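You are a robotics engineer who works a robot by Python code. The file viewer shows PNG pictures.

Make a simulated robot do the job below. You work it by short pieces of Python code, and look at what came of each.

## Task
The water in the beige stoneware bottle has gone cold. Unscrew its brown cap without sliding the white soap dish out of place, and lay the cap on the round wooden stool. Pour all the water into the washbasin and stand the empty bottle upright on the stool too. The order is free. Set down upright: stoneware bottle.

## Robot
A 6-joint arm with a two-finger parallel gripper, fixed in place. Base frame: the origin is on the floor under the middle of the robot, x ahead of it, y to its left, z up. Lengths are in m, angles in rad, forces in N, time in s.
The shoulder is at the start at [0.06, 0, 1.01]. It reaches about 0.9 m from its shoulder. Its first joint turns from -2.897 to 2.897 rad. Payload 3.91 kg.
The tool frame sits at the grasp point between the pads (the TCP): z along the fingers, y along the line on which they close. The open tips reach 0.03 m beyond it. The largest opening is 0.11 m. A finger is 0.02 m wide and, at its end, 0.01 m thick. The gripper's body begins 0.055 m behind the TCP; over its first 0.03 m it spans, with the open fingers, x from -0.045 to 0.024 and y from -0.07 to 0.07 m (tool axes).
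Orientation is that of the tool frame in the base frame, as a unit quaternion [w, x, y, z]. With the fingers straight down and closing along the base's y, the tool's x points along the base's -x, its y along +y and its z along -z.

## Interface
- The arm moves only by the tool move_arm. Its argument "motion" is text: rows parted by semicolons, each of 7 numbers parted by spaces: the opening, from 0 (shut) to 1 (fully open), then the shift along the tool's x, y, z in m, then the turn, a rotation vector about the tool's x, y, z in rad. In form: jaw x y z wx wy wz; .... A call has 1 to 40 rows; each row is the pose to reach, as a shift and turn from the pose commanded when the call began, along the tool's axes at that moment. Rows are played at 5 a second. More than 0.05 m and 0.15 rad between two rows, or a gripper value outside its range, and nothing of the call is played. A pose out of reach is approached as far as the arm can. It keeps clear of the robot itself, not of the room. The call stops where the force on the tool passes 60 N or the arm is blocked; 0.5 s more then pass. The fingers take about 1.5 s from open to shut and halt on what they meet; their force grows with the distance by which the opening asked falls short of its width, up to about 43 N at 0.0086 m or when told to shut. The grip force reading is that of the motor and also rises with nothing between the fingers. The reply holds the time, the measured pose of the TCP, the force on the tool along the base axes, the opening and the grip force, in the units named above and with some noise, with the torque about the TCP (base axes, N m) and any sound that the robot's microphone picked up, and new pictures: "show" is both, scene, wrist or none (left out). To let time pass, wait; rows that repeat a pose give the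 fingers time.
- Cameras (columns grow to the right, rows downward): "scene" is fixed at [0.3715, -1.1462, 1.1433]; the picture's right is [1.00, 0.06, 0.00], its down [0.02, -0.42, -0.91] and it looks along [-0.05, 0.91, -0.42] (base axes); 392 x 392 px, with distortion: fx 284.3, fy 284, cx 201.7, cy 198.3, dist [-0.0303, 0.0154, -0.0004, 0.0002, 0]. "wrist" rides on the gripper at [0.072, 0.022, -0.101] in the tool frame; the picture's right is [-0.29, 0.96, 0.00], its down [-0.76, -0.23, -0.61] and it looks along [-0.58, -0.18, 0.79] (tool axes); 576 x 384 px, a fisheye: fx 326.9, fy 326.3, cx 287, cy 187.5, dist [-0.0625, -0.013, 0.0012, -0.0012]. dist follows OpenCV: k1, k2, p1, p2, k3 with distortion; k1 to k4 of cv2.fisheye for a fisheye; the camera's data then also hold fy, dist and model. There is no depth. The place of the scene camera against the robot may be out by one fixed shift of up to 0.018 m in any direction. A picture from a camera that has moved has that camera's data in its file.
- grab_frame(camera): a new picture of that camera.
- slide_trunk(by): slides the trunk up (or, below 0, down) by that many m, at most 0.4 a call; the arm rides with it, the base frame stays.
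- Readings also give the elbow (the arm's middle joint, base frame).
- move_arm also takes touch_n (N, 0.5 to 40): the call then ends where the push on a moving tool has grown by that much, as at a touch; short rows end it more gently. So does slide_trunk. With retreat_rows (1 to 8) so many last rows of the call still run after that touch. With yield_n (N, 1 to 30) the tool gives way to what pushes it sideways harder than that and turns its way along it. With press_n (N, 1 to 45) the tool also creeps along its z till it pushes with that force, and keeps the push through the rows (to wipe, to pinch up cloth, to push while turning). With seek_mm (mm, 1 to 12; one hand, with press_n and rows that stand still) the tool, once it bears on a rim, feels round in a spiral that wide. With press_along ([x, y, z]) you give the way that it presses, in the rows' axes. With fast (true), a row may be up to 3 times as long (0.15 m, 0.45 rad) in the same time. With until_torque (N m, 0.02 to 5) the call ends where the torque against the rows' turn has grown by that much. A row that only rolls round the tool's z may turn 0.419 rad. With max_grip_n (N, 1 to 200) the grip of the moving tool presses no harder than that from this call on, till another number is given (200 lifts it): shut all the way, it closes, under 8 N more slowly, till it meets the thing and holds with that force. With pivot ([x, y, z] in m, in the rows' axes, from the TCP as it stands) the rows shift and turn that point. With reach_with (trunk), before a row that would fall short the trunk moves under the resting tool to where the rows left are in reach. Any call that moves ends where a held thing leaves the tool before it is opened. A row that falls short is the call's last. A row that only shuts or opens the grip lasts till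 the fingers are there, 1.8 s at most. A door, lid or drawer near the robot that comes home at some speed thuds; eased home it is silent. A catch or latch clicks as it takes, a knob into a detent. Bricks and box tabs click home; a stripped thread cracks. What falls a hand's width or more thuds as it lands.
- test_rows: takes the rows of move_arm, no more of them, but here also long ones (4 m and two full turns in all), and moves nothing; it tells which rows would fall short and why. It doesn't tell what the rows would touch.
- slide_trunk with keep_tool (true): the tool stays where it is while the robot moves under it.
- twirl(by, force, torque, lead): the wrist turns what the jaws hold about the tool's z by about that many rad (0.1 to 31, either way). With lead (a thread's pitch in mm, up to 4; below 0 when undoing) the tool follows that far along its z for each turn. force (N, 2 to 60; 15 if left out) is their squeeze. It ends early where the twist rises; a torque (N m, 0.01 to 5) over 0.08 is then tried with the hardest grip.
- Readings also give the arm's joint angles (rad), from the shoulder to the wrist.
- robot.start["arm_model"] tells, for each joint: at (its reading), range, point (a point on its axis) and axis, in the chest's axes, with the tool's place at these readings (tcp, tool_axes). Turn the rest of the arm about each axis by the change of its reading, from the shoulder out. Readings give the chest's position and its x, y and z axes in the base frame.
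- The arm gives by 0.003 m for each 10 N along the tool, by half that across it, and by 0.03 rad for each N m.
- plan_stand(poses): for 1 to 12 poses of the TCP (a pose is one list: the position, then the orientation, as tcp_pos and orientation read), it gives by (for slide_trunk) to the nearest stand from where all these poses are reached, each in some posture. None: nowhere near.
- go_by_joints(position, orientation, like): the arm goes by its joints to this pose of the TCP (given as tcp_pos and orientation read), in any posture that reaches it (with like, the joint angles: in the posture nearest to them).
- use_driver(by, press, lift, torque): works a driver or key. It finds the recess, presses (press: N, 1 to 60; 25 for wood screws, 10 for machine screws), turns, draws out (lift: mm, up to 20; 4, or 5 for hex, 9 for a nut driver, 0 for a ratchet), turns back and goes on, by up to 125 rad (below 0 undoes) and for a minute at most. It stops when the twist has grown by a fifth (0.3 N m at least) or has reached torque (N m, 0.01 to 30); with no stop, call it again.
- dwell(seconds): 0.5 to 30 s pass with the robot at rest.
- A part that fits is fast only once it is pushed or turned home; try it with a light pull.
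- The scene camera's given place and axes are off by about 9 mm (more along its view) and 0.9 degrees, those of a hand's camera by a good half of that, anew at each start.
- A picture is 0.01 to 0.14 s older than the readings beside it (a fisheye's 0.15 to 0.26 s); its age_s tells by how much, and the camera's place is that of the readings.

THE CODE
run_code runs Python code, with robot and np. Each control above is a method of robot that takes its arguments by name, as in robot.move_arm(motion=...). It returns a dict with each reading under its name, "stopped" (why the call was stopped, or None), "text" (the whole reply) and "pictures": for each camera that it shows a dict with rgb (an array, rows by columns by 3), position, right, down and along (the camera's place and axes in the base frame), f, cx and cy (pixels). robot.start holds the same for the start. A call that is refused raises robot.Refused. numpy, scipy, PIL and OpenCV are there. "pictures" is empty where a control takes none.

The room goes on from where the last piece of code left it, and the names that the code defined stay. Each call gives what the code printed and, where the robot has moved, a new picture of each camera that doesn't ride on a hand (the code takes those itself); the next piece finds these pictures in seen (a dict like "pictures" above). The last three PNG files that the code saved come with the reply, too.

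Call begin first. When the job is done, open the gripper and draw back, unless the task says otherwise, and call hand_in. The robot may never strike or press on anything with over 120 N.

Request:
begin()

```text
The code runs in /workdir/runs/start0.
time: 0.0
tcp_pos: [0.3277, -0.2247, 1.2008]
orientation: [0.0, 0.001, 1.0, 0.0]
ft_force: [-0.1, 0.2, -1.2]
torque: [-0.01, 0.0, 0.01]
grip_width: 0.1102
gripper_force: 0.0
joint angles: [0.698, 0.12, 0.0, 1.269, 0.0, 1.752, -0.698]
elbow: [0.0727, -0.0116, 1.3739]
trunk travel left (down, up): [-0.45, 0.14]
chest position: [0.0007, 0.0005, 1.0101]
chest axes: [[1.0, 0.0002, -0.0002], [-0.0002, 1.0, -0.0001], [0.0002, 0.0001, 1.0]]
at 0 s; pictures: scene
```

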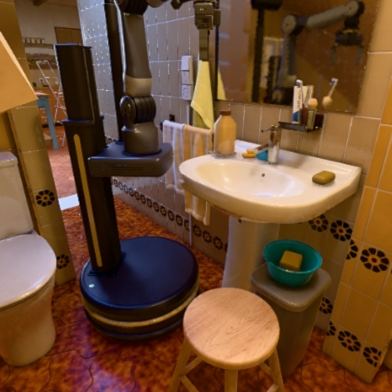

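```python
import numpy as np, cv2
from PIL import Image
for k,v in robot.start.items():
    if k!='pictures': print(k, v)
for k,p in robot.start['pictures'].items():
    print(k,{a:b for a,b in p.items() if a!='rgb'})
r=robot.grab_frame(camera='wrist')
print({a:b for a,b in r.items() if a!='pictures'})
p=r['pictures']['wrist'];print({a:b for a,b in p.items() if a!='rgb'})
Image.fromarray(p['rgb']).resize((1152,768),Image.LANCZOS).save('w.png')
s=robot.grab_frame(camera='scene')['pictures']['scene']
Image.fromarray(s['rgb']).resize((1176,1176),Image.LANCZOS).save('s.png')
```

```text
stopped None
text time: 0.0
tcp_pos: [0.3277, -0.2247, 1.2008]
orientation: [0.0, 0.001, 1.0, 0.0]
ft_force: [-0.1, 0.2, -1.2]
torque: [-0.01, 0.0, 0.01]
grip_width: 0.1102
gripper_force: 0.0
joint angles: [0.698, 0.12, 0.0, 1.269, 0.0, 1.752, -0.698]
elbow: [0.0727, -0.0116, 1.3739]
trunk travel left (down, up): [-0.45, 0.14]
chest position: [0.0007, 0.0005, 1.0101]
chest axes: [[1.0, 0.0002, -0.0002], [-0.0002, 1.0, -0.0001], [0.0002, 0.0001, 1.0]]
time 0.0
tcp_pos [0.3277, -0.2247, 1.2008]
orientation [0.0, 0.001, 1.0, 0.0]
ft_force [-0.1, 0.2, -1.2]
torque [-0.01, 0.0, 0.01]
grip_width 0.1102
gripper_force 0.0
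joint angles [0.698, 0.12, 0.0, 1.269, 0.0, 1.752, -0.698]
elbow [0.0727, -0.0116, 1.3739]
trunk travel left (down, up) [-0.45, 0.14]
chest position [0.0007, 0.0005, 1.0101]
chest axes [[1.0, 0.0002, -0.0002], [-0.0002, 1.0, -0.0001], [0.0002, 0.0001, 1.0]]
arm_model {'at': [0.69813, 0.11956, 0.0, 1.26938, -0.00017, 1.75249, -0.69778], 'range': [[-2.86234, 2.86234], [-1.46608, 2.05949], [0.0, 0.0], [0.03491, 2.6529], [-2.86234, 2.86234], [-2.00713, 2.00713], [-3.00197, 3.00197]], 'point': [[0.0599, -0.0001, -0.1655], [0.0598, -0.0001, 0.0002], [0.0698, -0.0085, 0.1086], [0.0702, -0.0089, 0.3652], [0.1554, -0.0803, 0.3551], [0.3275, -0.2248, 0.3964], [0.3275, -0.2248, 0.3264]], 'axis': [[0.0002, 0.0001, -1.0], [0.6428, 0.766, 0.0002], [0.0, 0.0, 0.0], [0.6428, 0.766, 0.0002], [0.7533, -0.6323, 0.1809], [0.6429, 0.766, 0.0], [0.0002, -0.0002, -1.0]], 'slides': [False, False, False, False, False, False, False], 'tcp': [0.3276, -0.2248, 0.1914], 'tool_axes': [[-1.0, 0.0004, -0.0002], [0.0004, 1.0, -0.0002], [0.0002, -0.0002, -1.0]]}
scene {'position': array([ 0.3715, -1.1462,  1.1433]), 'right': array([0.9984, 0.0565, 0.    ]), 'down': array([ 0.0237, -0.4193, -0.9076]), 'along': array([-0.0513,  0.9061, -0.4199]), 'f': 284.3, 'cx': 201.7, 'cy': 198.3, 'fy': 284.0, 'dist': array([-0.0303,  0.0154, -0.0004,  0.0002,  0.    ]), 'model': 'radial', 'age_s': 0.041}
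wrist {'position': array([ 0.2567, -0.2014,  1.3025]), 'right': array([0.2904, 0.9569, 0.0011]), 'down': array([ 0.7596, -0.2312,  0.608 ]), 'along': array([ 0.582 , -0.1757, -0.794 ]), 'f': 326.9, 'cx': 287.0, 'cy': 187.5, 'fy': 326.3, 'dist': array([-0.0625, -0.013 ,  0.0012, -0.0012]), 'model': 'fisheye', 'age_s': 0.17}
{'stopped': None, 'text': 'taken', 'taken': ''}
{'position': array([ 0.2567, -0.2014,  1.3025]), 'right': array([0.2904, 0.9569, 0.0011]), 'down': array([ 0.7596, -0.2312,  0.608 ]), 'along': array([ 0.582 , -0.1757, -0.794 ]), 'f': 326.9, 'cx': 287.0, 'cy': 187.5, 'fy': 326.3, 'dist': array([-0.0625, -0.013 ,  0.0012, -0.0012]), 'model': 'fisheye', 'age_s': 0.17}
at 0 s; pictures: w.png, s.png
```

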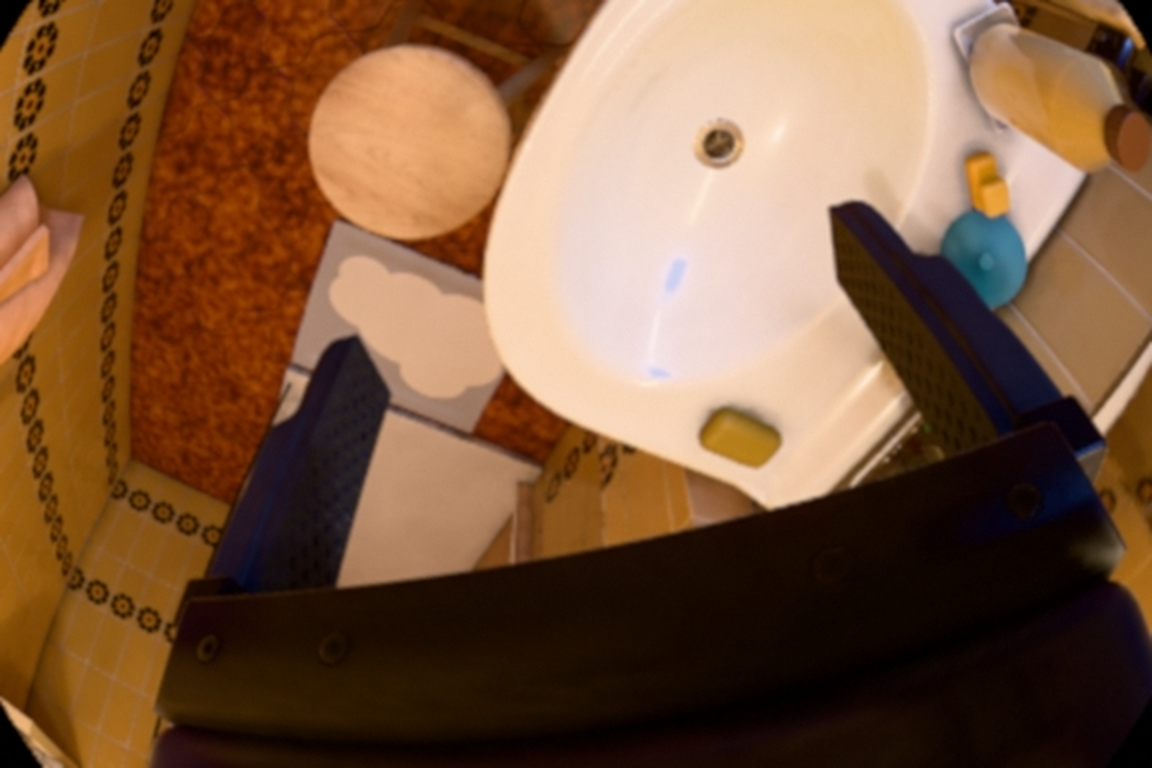

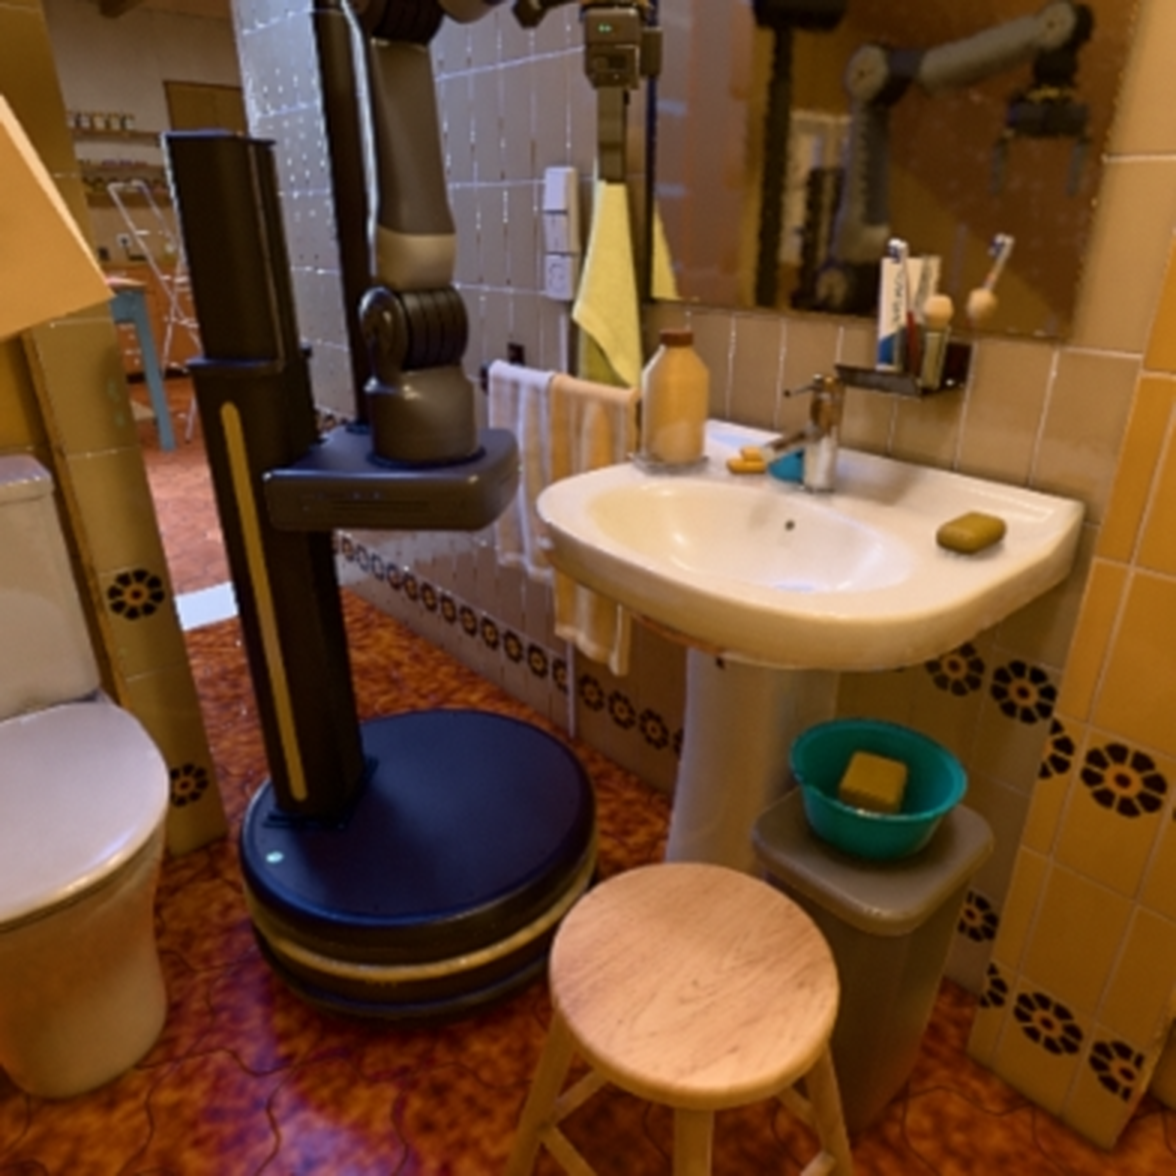

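```python
from scipy.spatial.transform import Rotation as Rot
import pickle, time
np.set_printoptions(precision=4,suppress=True)
def camR(p): return np.stack([p['right'],p['down'],p['along']],1)
def K(p): return np.array([[p['f'],0,p['cx']],[0,p['fy'],p['cy']],[0,0,1.]])
def ray(p,u,v):
    pt=np.array([[[u,v]]],float)
    if p['model']=='fisheye': x=cv2.fisheye.undistortPoints(pt,K(p),np.array(p['dist'],float))[0,0]
    else: x=cv2.undistortPoints(pt,K(p),np.array(p['dist'],float))[0,0]
    d=camR(p)@np.array([x[0],x[1],1.]); return np.array(p['position']),d/np.linalg.norm(d)
def proj(p,P):
    P=np.atleast_2d(np.array(P,float)); c=(P-p['position'])@camR(p)
    if p['model']=='fisheye':
        r=np.hypot(c[:,0],c[:,1])+1e-12; th=np.arctan2(r,c[:,2]); k=p['dist']
        td=th*(1+k[0]*th**2+k[1]*th**4+k[2]*th**6+k[3]*th**8)
        return np.stack([p['f']*td*c[:,0]/r+p['cx'],p['fy']*td*c[:,1]/r+p['cy']],1)
    return cv2.projectPoints(c[:,None,:],np.zeros(3),np.zeros(3),K(p),np.array(p['dist'],float))[0][:,0]
def onz(p,u,v,z):
    o,d=ray(p,u,v); return o+d*(z-o[2])/d[2]
def tri(obs):
    A=np.zeros((3,3));b=np.zeros(3);rs=[]
    for p,u,v in obs:
        o,d=ray(p,u,v);M=np.eye(3)-np.outer(d,d);A+=M;b+=M@o;rs.append((o,M))
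    X=np.linalg.solve(A,b); return X,[round(float(np.linalg.norm(M@(X-o))),4) for o,M in rs]
w0=p; s0=s
def U(x,k): return (x+0.5)/k-0.5
def t2(a,b): return tri([(w0,U(a[0],2),U(a[1],2)),(s0,U(b[0],3),U(b[1],3))])
print('cap',t2((1132,137),(677,333)))
print('soap',t2((741,435),(971,528)))
print('stool',t2((410,141),(694,972)))
print('yellow',t2((985,185),(748,460)))
print('blue',t2((986,260),(790,462)))
def crop(p,x0,y0,x1,y1,k,name):
    Image.fromarray(p['rgb'][y0:y1,x0:x1]).resize(((x1-x0)*k,(y1-y0)*k),Image.BICUBIC).save(name)
crop(s0,175,75,335,195,7,'c.png')
crop(w0,440,0,576,170,6,'d.png')
```

```text
cap (array([0.4058, 0.1846, 0.9668]), [0.0032, 0.0032])
soap (array([ 0.7572, -0.1643,  0.7921]), [0.0036, 0.0036])
stool (array([ 0.431 , -0.5009,  0.4125]), [0.0038, 0.0038])
yellow (array([0.5209, 0.135 , 0.7872]), [0.0049, 0.0049])
blue (array([0.5916, 0.129 , 0.7932]), [0.0149, 0.0149])
at 0 s; pictures: c.png, d.png
```

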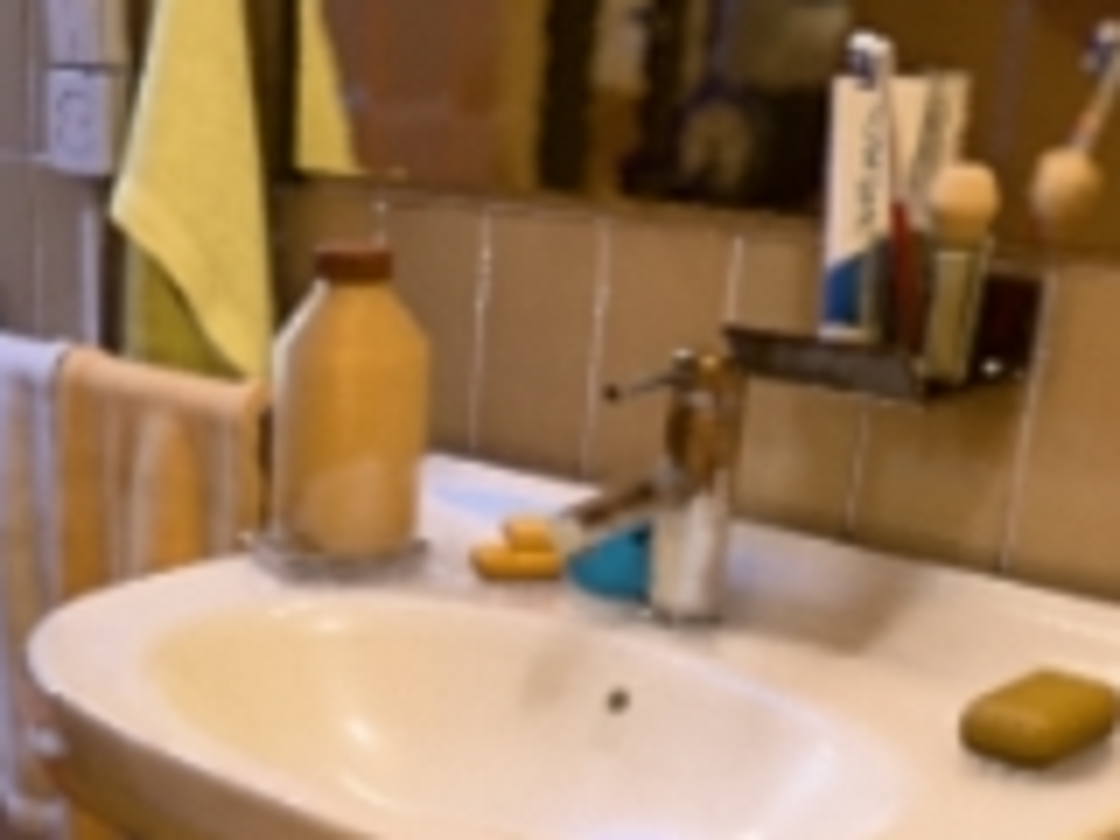

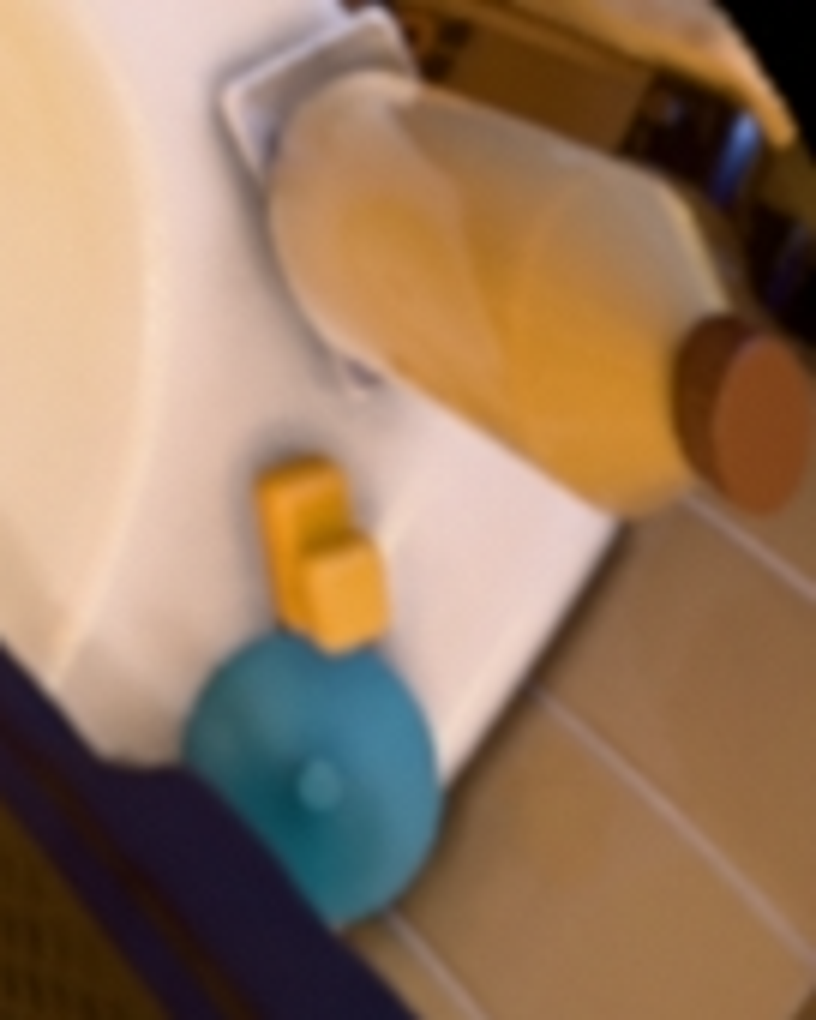

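```python
for nm,(u,v) in dict(br=(1083,503),bl=(710,422),frontL=(538,505),tap=(820,487),dishL=(637,460),dishR=(708,460)).items():
    print(nm,[onz(s0,U(u,3),U(v,3),z) for z in (0.78,0.80)])
print('w bl', onz(w0,U(1087,2),U(175,2),0.8), 'w br',onz(w0,U(770,2),U(505,2),0.8))
print('drain',onz(w0,U(719,2),U(143,2),0.68))
last=robot.start
def q2R(q): return Rot.from_quat([q[1],q[2],q[3],q[0]]).as_matrix()
def R2q(R):
    q=Rot.from_matrix(R).as_quat(); return [float(q[3]),float(q[0]),float(q[1]),float(q[2])]
def pose(): return np.array(last['tcp_pos']),q2R(last['orientation'])
def brief(r):
    print('t',r.get('time'),'pos',r['tcp_pos'],'q',r['orientation'],'F',r['ft_force'],'T',r['torque'],'w',r['grip_width'],'gf',r['gripper_force'],'stop',r['stopped'])
    print('   J',r.get('joint angles'),'elb',r.get('elbow'),'trunk',r.get('trunk travel left (down, up)'))
    known=('time','tcp_pos','orientation','ft_force','torque','grip_width','gripper_force','joint angles','elbow','trunk travel','chest')
    for l in r['text'].split('\n'):
        if not l.startswith(known): print('   >>',l)
jaw=1.0
def mkrows(wps,j=None,step=0.03,astep=0.1,start=None):
    # wps: list of (pos,R[,jaw]) in base frame
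    p0,R0=start if start is not None else pose()
    rows=[];pp,RR=p0,R0
    for wp in wps:
        P,R=np.array(wp[0],float),wp[1]
        jj=wp[2] if len(wp)>2 else (jaw if j is None else j)
        rv=Rot.from_matrix(RR.T@R).as_rotvec()
        n=max(1,int(np.ceil(max(np.linalg.norm(P-pp)/step,np.linalg.norm(rv)/astep))))
        for i in range(1,n+1):
            Pi=pp+(P-pp)*i/n; Ri=RR@Rot.from_rotvec(rv*i/n).as_matrix()
            rows.append([jj,*(R0.T@(Pi-p0)),*Rot.from_matrix(R0.T@Ri).as_rotvec()])
        pp,RR=P,R
    return rows
def fmt(rows): return '; '.join(' '.join('%.5f'%x for x in r) for r in rows)
def go(wps,j=None,step=0.03,astep=0.1,quiet=False,**kw):
    global last,jaw
    rows=mkrows(wps,j,step,astep)
    assert len(rows)<=40,len(rows)
    last=robot.move_arm(motion=fmt(rows),**kw); jaw=rows[-1][0]
    if not quiet: brief(last)
    return last
def test(wps,**kw):
    r=robot.test_rows(motion=fmt(mkrows(wps,**kw))); print(r['text']); return r
def Rdown(yaw):
    # yaw 0: start pose (camera on the -x side, looks toward +x)
    return Rot.from_euler('z',yaw).as_matrix()@np.diag([-1.,1,-1])
W=[]
def snap(name='w.png',k=2):
    p=robot.grab_frame(camera='wrist')['pictures']['wrist'];W.append(p)
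    Image.fromarray(p['rgb']).resize((576*k,384*k),Image.BICUBIC).save(name); print('W',len(W)-1,p['position']); return p
S=[]
def ssnap(name='s.png',k=3):
    p=robot.grab_frame(camera='scene')['pictures']['scene'];S.append(p)
    Image.fromarray(p['rgb']).resize((392*k,392*k),Image.BICUBIC).save(name); return p
test([((0.33,0.08,1.17),Rdown(0.7))])
```

```text
br [array([ 0.9487, -0.03  ,  0.78  ]), array([ 0.9169, -0.0914,  0.8   ])]
bl [array([0.4732, 0.4017, 0.78  ]), array([0.4676, 0.3165, 0.8   ])]
frontL [array([ 0.2213, -0.0819,  0.78  ]), array([ 0.2295, -0.1405,  0.8   ])]
tap [array([0.6067, 0.019 , 0.78  ]), array([ 0.5937, -0.0451,  0.8   ])]
dishL [array([0.3465, 0.1417, 0.78  ]), array([0.3479, 0.0708, 0.8   ])]
dishR [array([0.4565, 0.1482, 0.78  ]), array([0.4518, 0.0769, 0.8   ])]
w bl [0.5263 0.2866 0.8   ] w br [ 0.8846 -0.1428  0.8   ]
drain [ 0.4747 -0.116   0.68  ]
every row is in reach
at 0 s; pictures: scene
```

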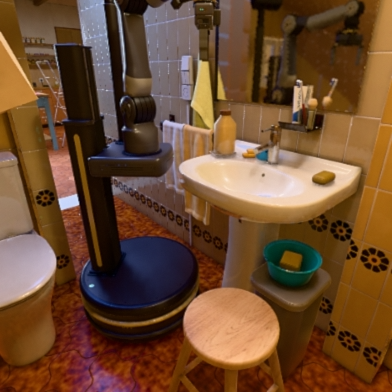

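```python
go([((0.36,0.02,1.15),Rdown(0.7))]); snap('w1.png')
go([((0.36,0.12,1.10),Rdown(0.7))]); snap('w2.png')
```

```text
t 3.0 pos [0.3606, 0.0195, 1.1495] q [-0.001, -0.344, 0.939, -0.001] F [-0.2, 0.3, 0.0] T [0.0, 0.02, 0.02] w 0.1102 gf 0.1 stop None
   J [-0.07, -0.016, 0.0, 1.55, -0.003, 1.609, -0.634] elb [0.0218, -0.0037, 1.373] trunk [-0.45, 0.14]
   >> joints allow a turn about the tool's z of: [3.491, -2.269]
W 0 [ 0.2927 -0.0086  1.2524]
t 4.2 pos [0.3591, 0.1212, 1.1004] q [-0.001, -0.344, 0.939, 0.0] F [-0.4, 0.3, 0.1] T [0.0, 0.02, 0.03] w 0.1102 gf 0.1 stop None
   J [-0.384, 0.063, 0.0, 1.625, -0.002, 1.457, -0.316] elb [0.0545, -0.004, 1.3742] trunk [-0.45, 0.14]
   >> joints allow a turn about the tool's z of: [3.316, -2.618]
W 1 [0.2907 0.0919 1.2038]
at 4 s; pictures: scene, w1.png, w2.png
```

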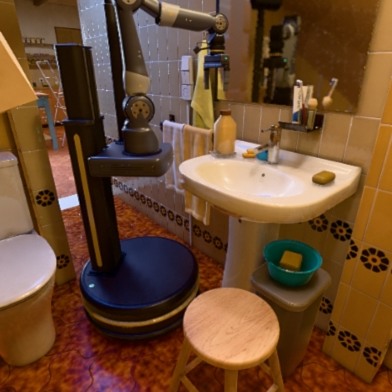

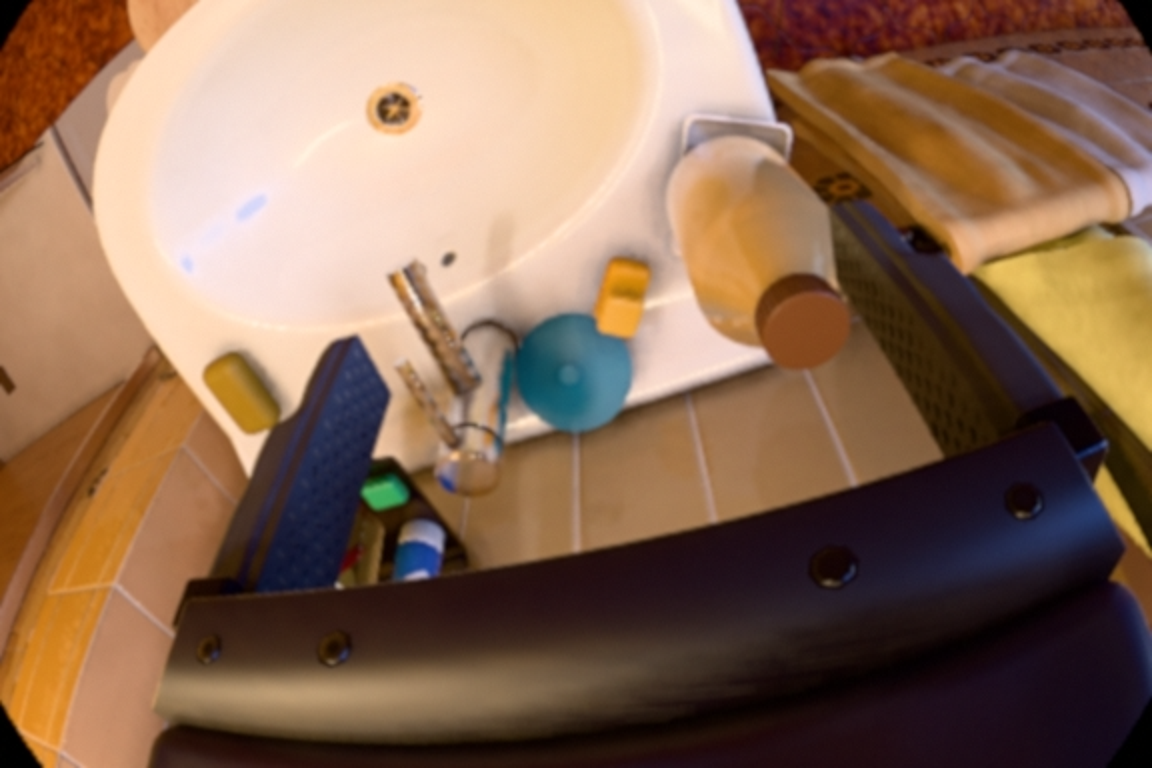

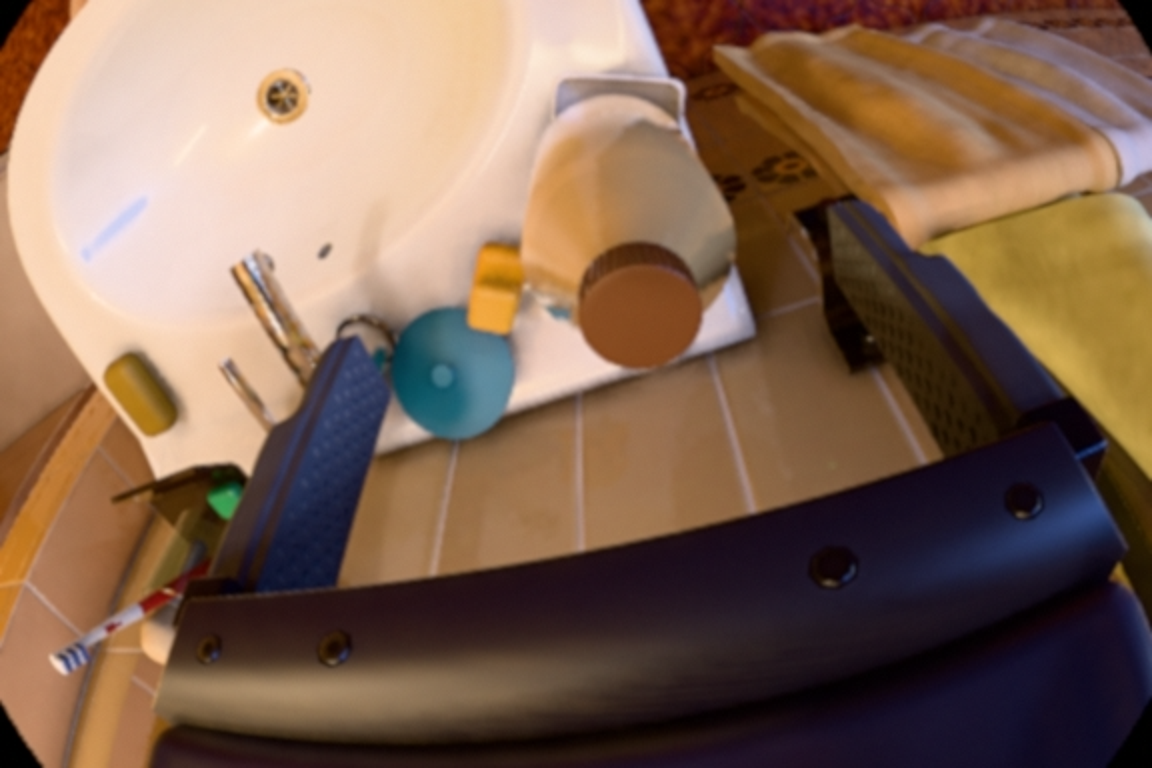

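```python
def T(*obs): return tri([(p,U(u,2),U(v,2)) for p,u,v in obs])
print('cap',T((w0,1135,141),(W[0],807,331),(W[1],641,316)))
print('drain',T((w0,719,143),(W[0],394,107),(W[1],283,96)))
print('blue tip',T((w0,987,262),(W[0],569,374),(W[1],442,375)))
print('dish c1',T((w0,954,33),(W[0],686,117),(W[1],559,80)))
print('dish c2',T((w0,1007,4),(W[0],792,126),(W[1],684,81)))
print('soap',T((w0,741,435),(W[0],240,392),(W[1],140,393)))
print('overflow',T((W[0],448,259),(W[1],325,250)))
print('spout',T((W[0],405,268),(W[1],248,260)))
print('lever',T((W[0],402,364),(W[1],226,362)))
crop(W[0],240,40,440,230,5,'c.png'); crop(W[1],180,20,400,230,5,'d.png')
```

```text
cap (array([0.4052, 0.1693, 0.9853]), [0.001, 0.001, 0.0007])
drain (array([ 0.4845, -0.1134,  0.6557]), [0.0015, 0.0021, 0.0021])
blue tip (array([0.5903, 0.114 , 0.8275]), [0.0015, 0.0017, 0.0018])
dish c1 (array([0.368 , 0.1125, 0.7881]), [0.0012, 0.0028, 0.0019])
dish c2 (array([0.3362, 0.1855, 0.7909]), [0.0018, 0.0015, 0.0012])
soap (array([ 0.7488, -0.1661,  0.81  ]), [0.0032, 0.0035, 0.0028])
overflow (array([ 0.5768, -0.0117,  0.7393]), [0.0002, 0.0002])
spout (array([ 0.5292, -0.0376,  0.8584]), [0.0004, 0.0004])
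lever (array([ 0.5507, -0.0163,  0.9333]), [0.0002, 0.0002])
at 4 s; pictures: c.png, d.png
```

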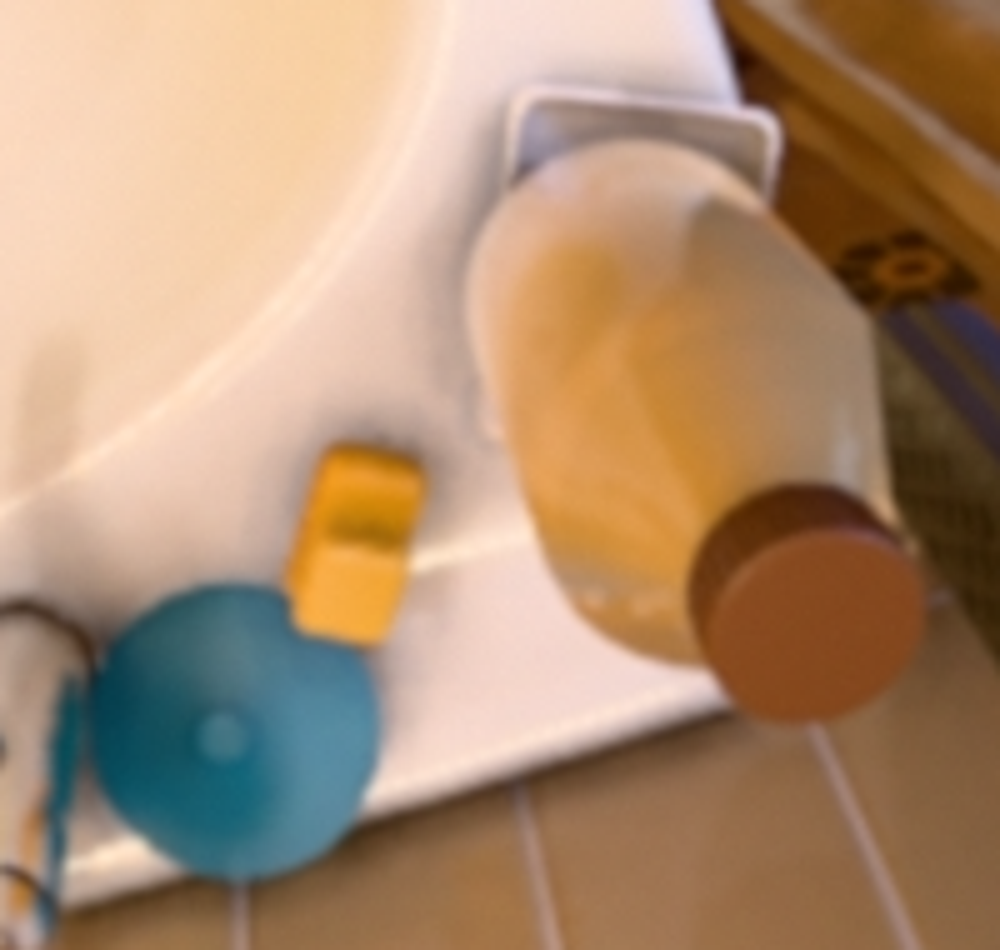

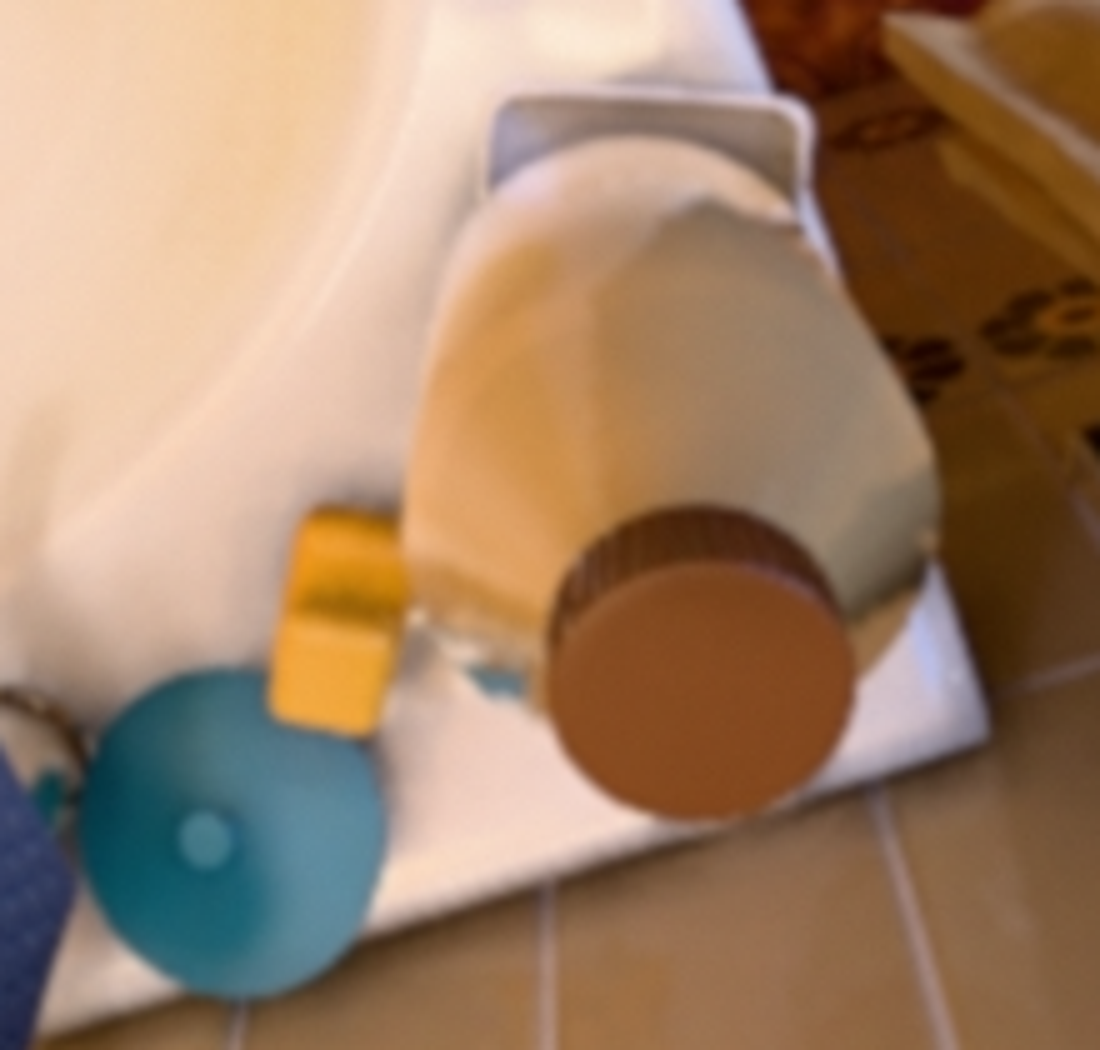

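```python
am=robot.start['arm_model']
AT=np.array(am['at']);PT=np.array(am['point']);AX=np.array(am['axis']);RNG=np.array(am['range'])
TCP0=np.array(am['tcp']);RT0=np.array(am['tool_axes']).T
def fk(q,zc=1.0101):
    R=np.eye(3);t=np.array([0.0007,0.0005,zc]);pts=[]
    for i in range(7):
        pts.append(R@PT[i]+t)
        if i==2: continue
        a=AX[i]/np.linalg.norm(AX[i]);Ri=Rot.from_rotvec(a*(q[i]-AT[i])).as_matrix()
        t=t+R@(PT[i]-Ri@PT[i]);R=R@Ri
    return R@TCP0+t,R@RT0,np.array(pts)
from scipy.optimize import least_squares
idx=[0,1,3,4,5,6]
def ik(P,R,q0,zc=1.0101):
    def f(x):
        q=np.zeros(7);q[idx]=x;p,r,_=fk(q,zc)
        return np.r_[p-P,0.3*Rot.from_matrix(r.T@R).as_rotvec()]
    x0=np.clip(np.array(q0)[idx],RNG[idx,0]+1e-4,RNG[idx,1]-1e-4)
    s=least_squares(f,x0,bounds=(RNG[idx,0],RNG[idx,1]));q=np.zeros(7);q[idx]=s.x
    return q,float(np.linalg.norm(s.fun))
print(fk(last['joint angles'])[:2],pose())
# basin outline from first wrist picture
out=[(605,0),(570,55),(530,130),(500,200),(485,280),(490,340),(510,380),(560,415),(640,450),(720,480)]
print('outer');print(np.array([onz(w0,U(u,2),U(v,2),0.77) for u,v in out]))
out=[(195,0),(130,80),(97,160),(95,220),(120,290),(160,350),(250,475),(735,0),(775,115)]
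print(np.array([onz(W[0],U(u,2),U(v,2),0.77) for u,v in out]))
inn=[(655,20),(660,80),(635,160),(580,220),(500,270),(400,315),(300,330),(220,315),(170,270),(150,200),(175,120),(230,50)]
print('bowl');print(np.array([onz(W[0],U(u,2),U(v,2),0.778) for u,v in inn]))
print('scene outline');print(np.array([onz(s0,U(u,3),U(v,3),0.775) for u,v in [(620,464),(560,484),(538,505),(560,535),(620,570),(700,600),(800,620),(900,618),(980,585)]]))
print('stool');print(np.array([onz(w0,U(u,2),U(v,2),0.42) for u,v in [(310,145),(410,45),(511,140),(410,239)]]))
print(np.array([onz(s0,U(u,3),U(v,3),0.42) for u,v in [(551,965),(690,863),(838,985),(695,1098)]]))
print('toilet');print(np.array([onz(s0,U(u,3),U(v,3),0.42) for u,v in [(168,790),(100,703),(100,880),(0,925)]]))
```

```text
(array([0.3597, 0.1208, 1.1014]), array([[-0.7647, -0.6444, -0.0022],
       [-0.6444,  0.7647, -0.0031],
       [ 0.0036, -0.001 , -1.    ]])) (array([0.3591, 0.1212, 1.1004]), array([[-0.7633, -0.646 , -0.0019],
       [-0.646 ,  0.7633, -0.0007],
       [ 0.0019,  0.0007, -1.    ]]))
outer
[[ 0.2964 -0.1877  0.77  ]
 [ 0.335  -0.2283  0.77  ]
 [ 0.3888 -0.2797  0.77  ]
 [ 0.4425 -0.3253  0.77  ]
 [ 0.5147 -0.3666  0.77  ]
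 [ 0.5801 -0.3865  0.77  ]
 [ 0.6332 -0.3848  0.77  ]
 [ 0.6939 -0.3498  0.77  ]
 [ 0.7708 -0.2791  0.77  ]
 [ 0.8512 -0.197   0.77  ]]
[[ 0.3987 -0.3037  0.77  ]
 [ 0.4835 -0.3608  0.77  ]
 [ 0.5733 -0.3931  0.77  ]
 [ 0.6417 -0.3909  0.77  ]
 [ 0.717  -0.3507  0.77  ]
 [ 0.7773 -0.2921  0.77  ]
 [ 0.9242 -0.1648  0.77  ]
 [ 0.2675  0.1053  0.77  ]
 [ 0.336   0.176   0.77  ]]
bowl
[[ 0.3102  0.0587  0.778 ]
 [ 0.3515  0.0819  0.778 ]
 [ 0.4178  0.0926  0.778 ]
 [ 0.4814  0.0748  0.778 ]
 [ 0.5486  0.0322  0.778 ]
 [ 0.6242 -0.0354  0.778 ]
 [ 0.6775 -0.1243  0.778 ]
 [ 0.6936 -0.2123  0.778 ]
 [ 0.6624 -0.2767  0.778 ]
 [ 0.5934 -0.3087  0.778 ]
 [ 0.508  -0.291   0.778 ]
 [ 0.4346 -0.2483  0.778 ]]
scene outline
[[ 0.3205  0.1354  0.775 ]
 [ 0.2387  0.0276  0.775 ]
 [ 0.2192 -0.0672  0.775 ]
 [ 0.2605 -0.1783  0.775 ]
 [ 0.3379 -0.2827  0.775 ]
 [ 0.4225 -0.356   0.775 ]
 [ 0.5175 -0.3965  0.775 ]
 [ 0.616  -0.3867  0.775 ]
 [ 0.7218 -0.3016  0.775 ]]
stool
[[ 0.3787 -0.6457  0.42  ]
 [ 0.2978 -0.4458  0.42  ]
 [ 0.4815 -0.3611  0.42  ]
 [ 0.5799 -0.56    0.42  ]]
[[ 0.2776 -0.5078  0.42  ]
 [ 0.4276 -0.3467  0.42  ]
 [ 0.5728 -0.5171  0.42  ]
 [ 0.4226 -0.647   0.42  ]]
toilet
[[-0.2765 -0.2482  0.42  ]
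 [-0.5022 -0.0395  0.42  ]
 [-0.2686 -0.4185  0.42  ]
 [-0.3388 -0.4926  0.42  ]]
at 4 s; pictures: none, as the robot has not moved
```

```python
def Rt(yaw,tilt):
    # fingers point along heading yaw, tilted up from straight down by tilt; camera on the lower/back side
    return Rot.from_euler('z',yaw).as_matrix()@Rot.from_euler('y',-tilt).as_matrix()@np.diag([-1.,1,-1])
R=Rt(1.3,0.6);print(R)
for P in [(0.37,0.02,0.95)]:
    q,e=ik(np.array(P),R,last['joint angles']);print(q,e,fk(q)[2])
wps=[((0.37,0.0,1.08),Rt(1.0,0.2)),((0.37,0.0,0.95),R)]
test(wps)
```

```text
[[-0.2208 -0.9636  0.151 ]
 [-0.7953  0.2675  0.5441]
 [-0.5646  0.     -0.8253]]
[ 0.3191  0.2671  0.      2.0501  0.7344  1.0001 -2.0832] 1.8302403428092292e-09 [[ 0.0606  0.0004  0.8446]
 [ 0.0605  0.0004  1.0103]
 [ 0.0879 -0.0087  1.1156]
 [ 0.1242 -0.0207  1.3693]
 [ 0.1798 -0.039   1.2743]
 [ 0.3391 -0.0916  1.1191]
 [ 0.3496 -0.0535  1.0614]]
every row is in reach
at 4 s; pictures: scene
```

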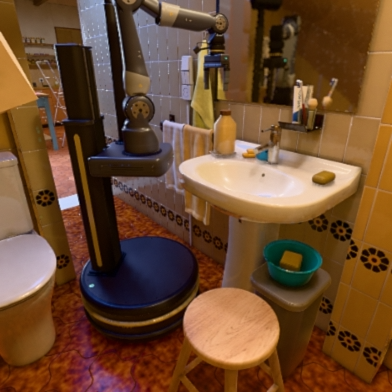

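```python
go(wps); snap('w1.png')
go([((0.37,0.03,0.88),Rt(1.3,0.75))]); snap('w2.png')
```

```text
t 6.7 pos [0.3691, 0.0004, 0.9499] q [0.238, -0.576, 0.762, 0.178] F [0.7, -1.3, -0.4] T [-0.02, 0.02, -0.03] w 0.1102 gf 0.0 stop None
   J [0.384, 0.278, 0.0, 2.037, 0.719, 1.03, -2.124] elb [0.127, -0.0261, 1.371] trunk [-0.45, 0.14]
   >> joints allow a turn about the tool's z of: [5.061, -0.873]
W 2 [ 0.3178 -0.1059  0.9936]
t 7.7 pos [0.3719, 0.0284, 0.8787] q [0.29, -0.565, 0.74, 0.222] F [0.5, -0.3, -0.3] T [-0.02, -0.03, 0.01] w 0.1102 gf 0.1 stop None
   J [0.365, 0.532, 0.0, 2.107, 1.025, 0.915, -2.491] elb [0.2056, -0.0578, 1.3383] trunk [-0.45, 0.14]
   >> joints allow a turn about the tool's z of: [5.411, -0.524]
W 3 [ 0.3203 -0.0822  0.905 ]
at 8 s; pictures: scene, w1.png, w2.png
```

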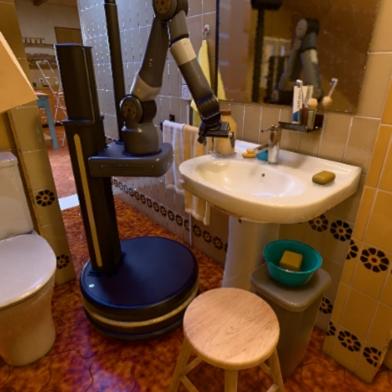

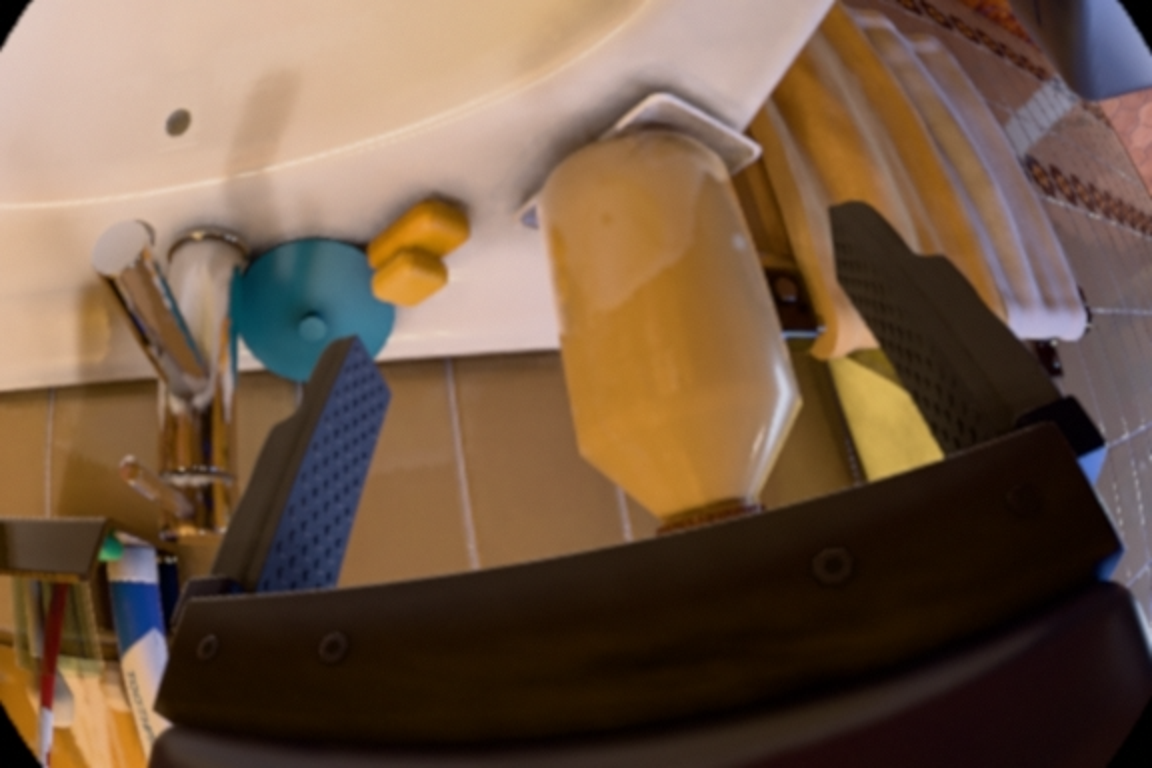

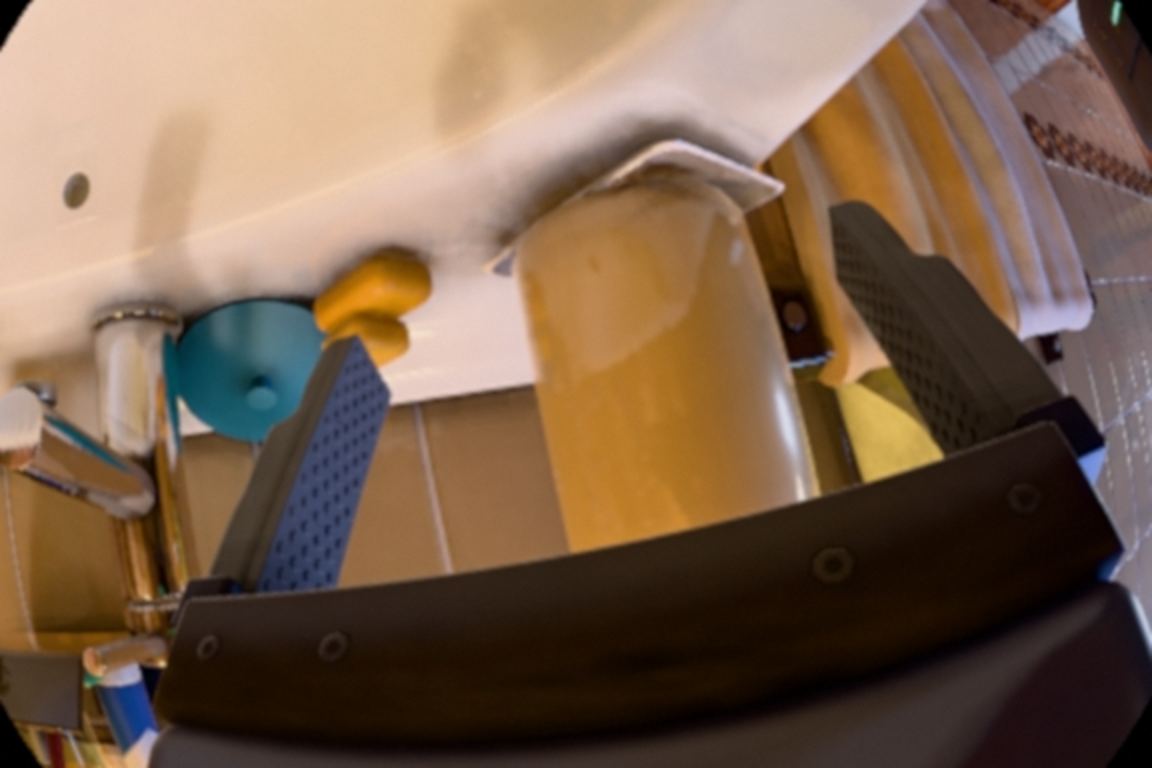

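```python
print('dish c1',T((W[0],686,117),(W[1],559,80),(W[2],660,94),(W[3],672,142)))
print('dish c2',T((W[0],792,126),(W[1],684,81),(W[2],761,151),(W[3],785,187)))
print('dish c3',T((W[0],674,255),(W[2],516,213),(W[3],485,267)))
# fit cylinder from silhouette points
sil=[(W[2],548,260),(W[2],560,340),(W[2],577,440),(W[2],746,220),(W[2],770,290),(W[2],797,380),(W[3],527,310),(W[3],545,410),(W[3],567,540),(W[3],758,250),(W[3],785,340),(W[3],816,480),(w0,1040,35),(w0,1090,53),(w0,1020,132),(w0,1060,157)]
def f(x):
    r=[]
    for p,u,v in sil:
        o,d=ray(p,U(u,2),U(v,2));n=np.array([-d[1],d[0]]);n/=np.linalg.norm(n)
        r.append(abs(n@(x[:2]-o[:2]))-x[2])
    return r
s_=least_squares(f,[0.405,0.169,0.045]);print(s_.x,s_.fun)
def circ(c,r,z,n=60):
    a=np.linspace(0,2*np.pi,n);return np.stack([c[0]+r*np.cos(a),c[1]+r*np.sin(a),np.full(n,z)],1)
def overlay(p,curves,name,k=3,box=None):
    im=cv2.resize(p['rgb'],None,fx=k,fy=k,interpolation=cv2.INTER_CUBIC)
    for c in curves:
        uv=(proj(p,c)+0.5)*k-0.5
        for u,v in uv: cv2.circle(im,(int(round(u)),int(round(v))),1,(0,255,0),-1)
    if box: im=im[box[1]*k:box[3]*k,box[0]*k:box[2]*k]
    Image.fromarray(im).save(name)
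c=s_.x[:2];rb=s_.x[2]
cur=[circ(c,rb,0.795),circ(c,rb,0.92),circ(c,0.021,0.985),circ(c,0.021,0.968)]
overlay(W[2],cur,'a.png',4,(230,20,450,290));overlay(W[1],cur,'b.png',5,(220,20,400,200));overlay(w0,cur,'c.png',7,(456,0,576,110))
```

```text
dish c1 (array([0.3637, 0.1113, 0.7965]), [0.0047, 0.0042, 0.0022, 0.0042])
dish c2 (array([0.3334, 0.1837, 0.7966]), [0.0022, 0.0018, 0.0011, 0.0025])
dish c3 (array([0.4682, 0.1525, 0.7948]), [0.004, 0.0021, 0.0019])
[0.3944 0.1447 0.0466] [ 0.0005  0.001   0.001  -0.0013 -0.0007 -0.0001 -0.0026 -0.0021 -0.0006
  0.0007  0.0011  0.0004 -0.0015  0.0014  0.0018  0.001 ]
at 8 s; pictures: a.png, b.png, c.png
```

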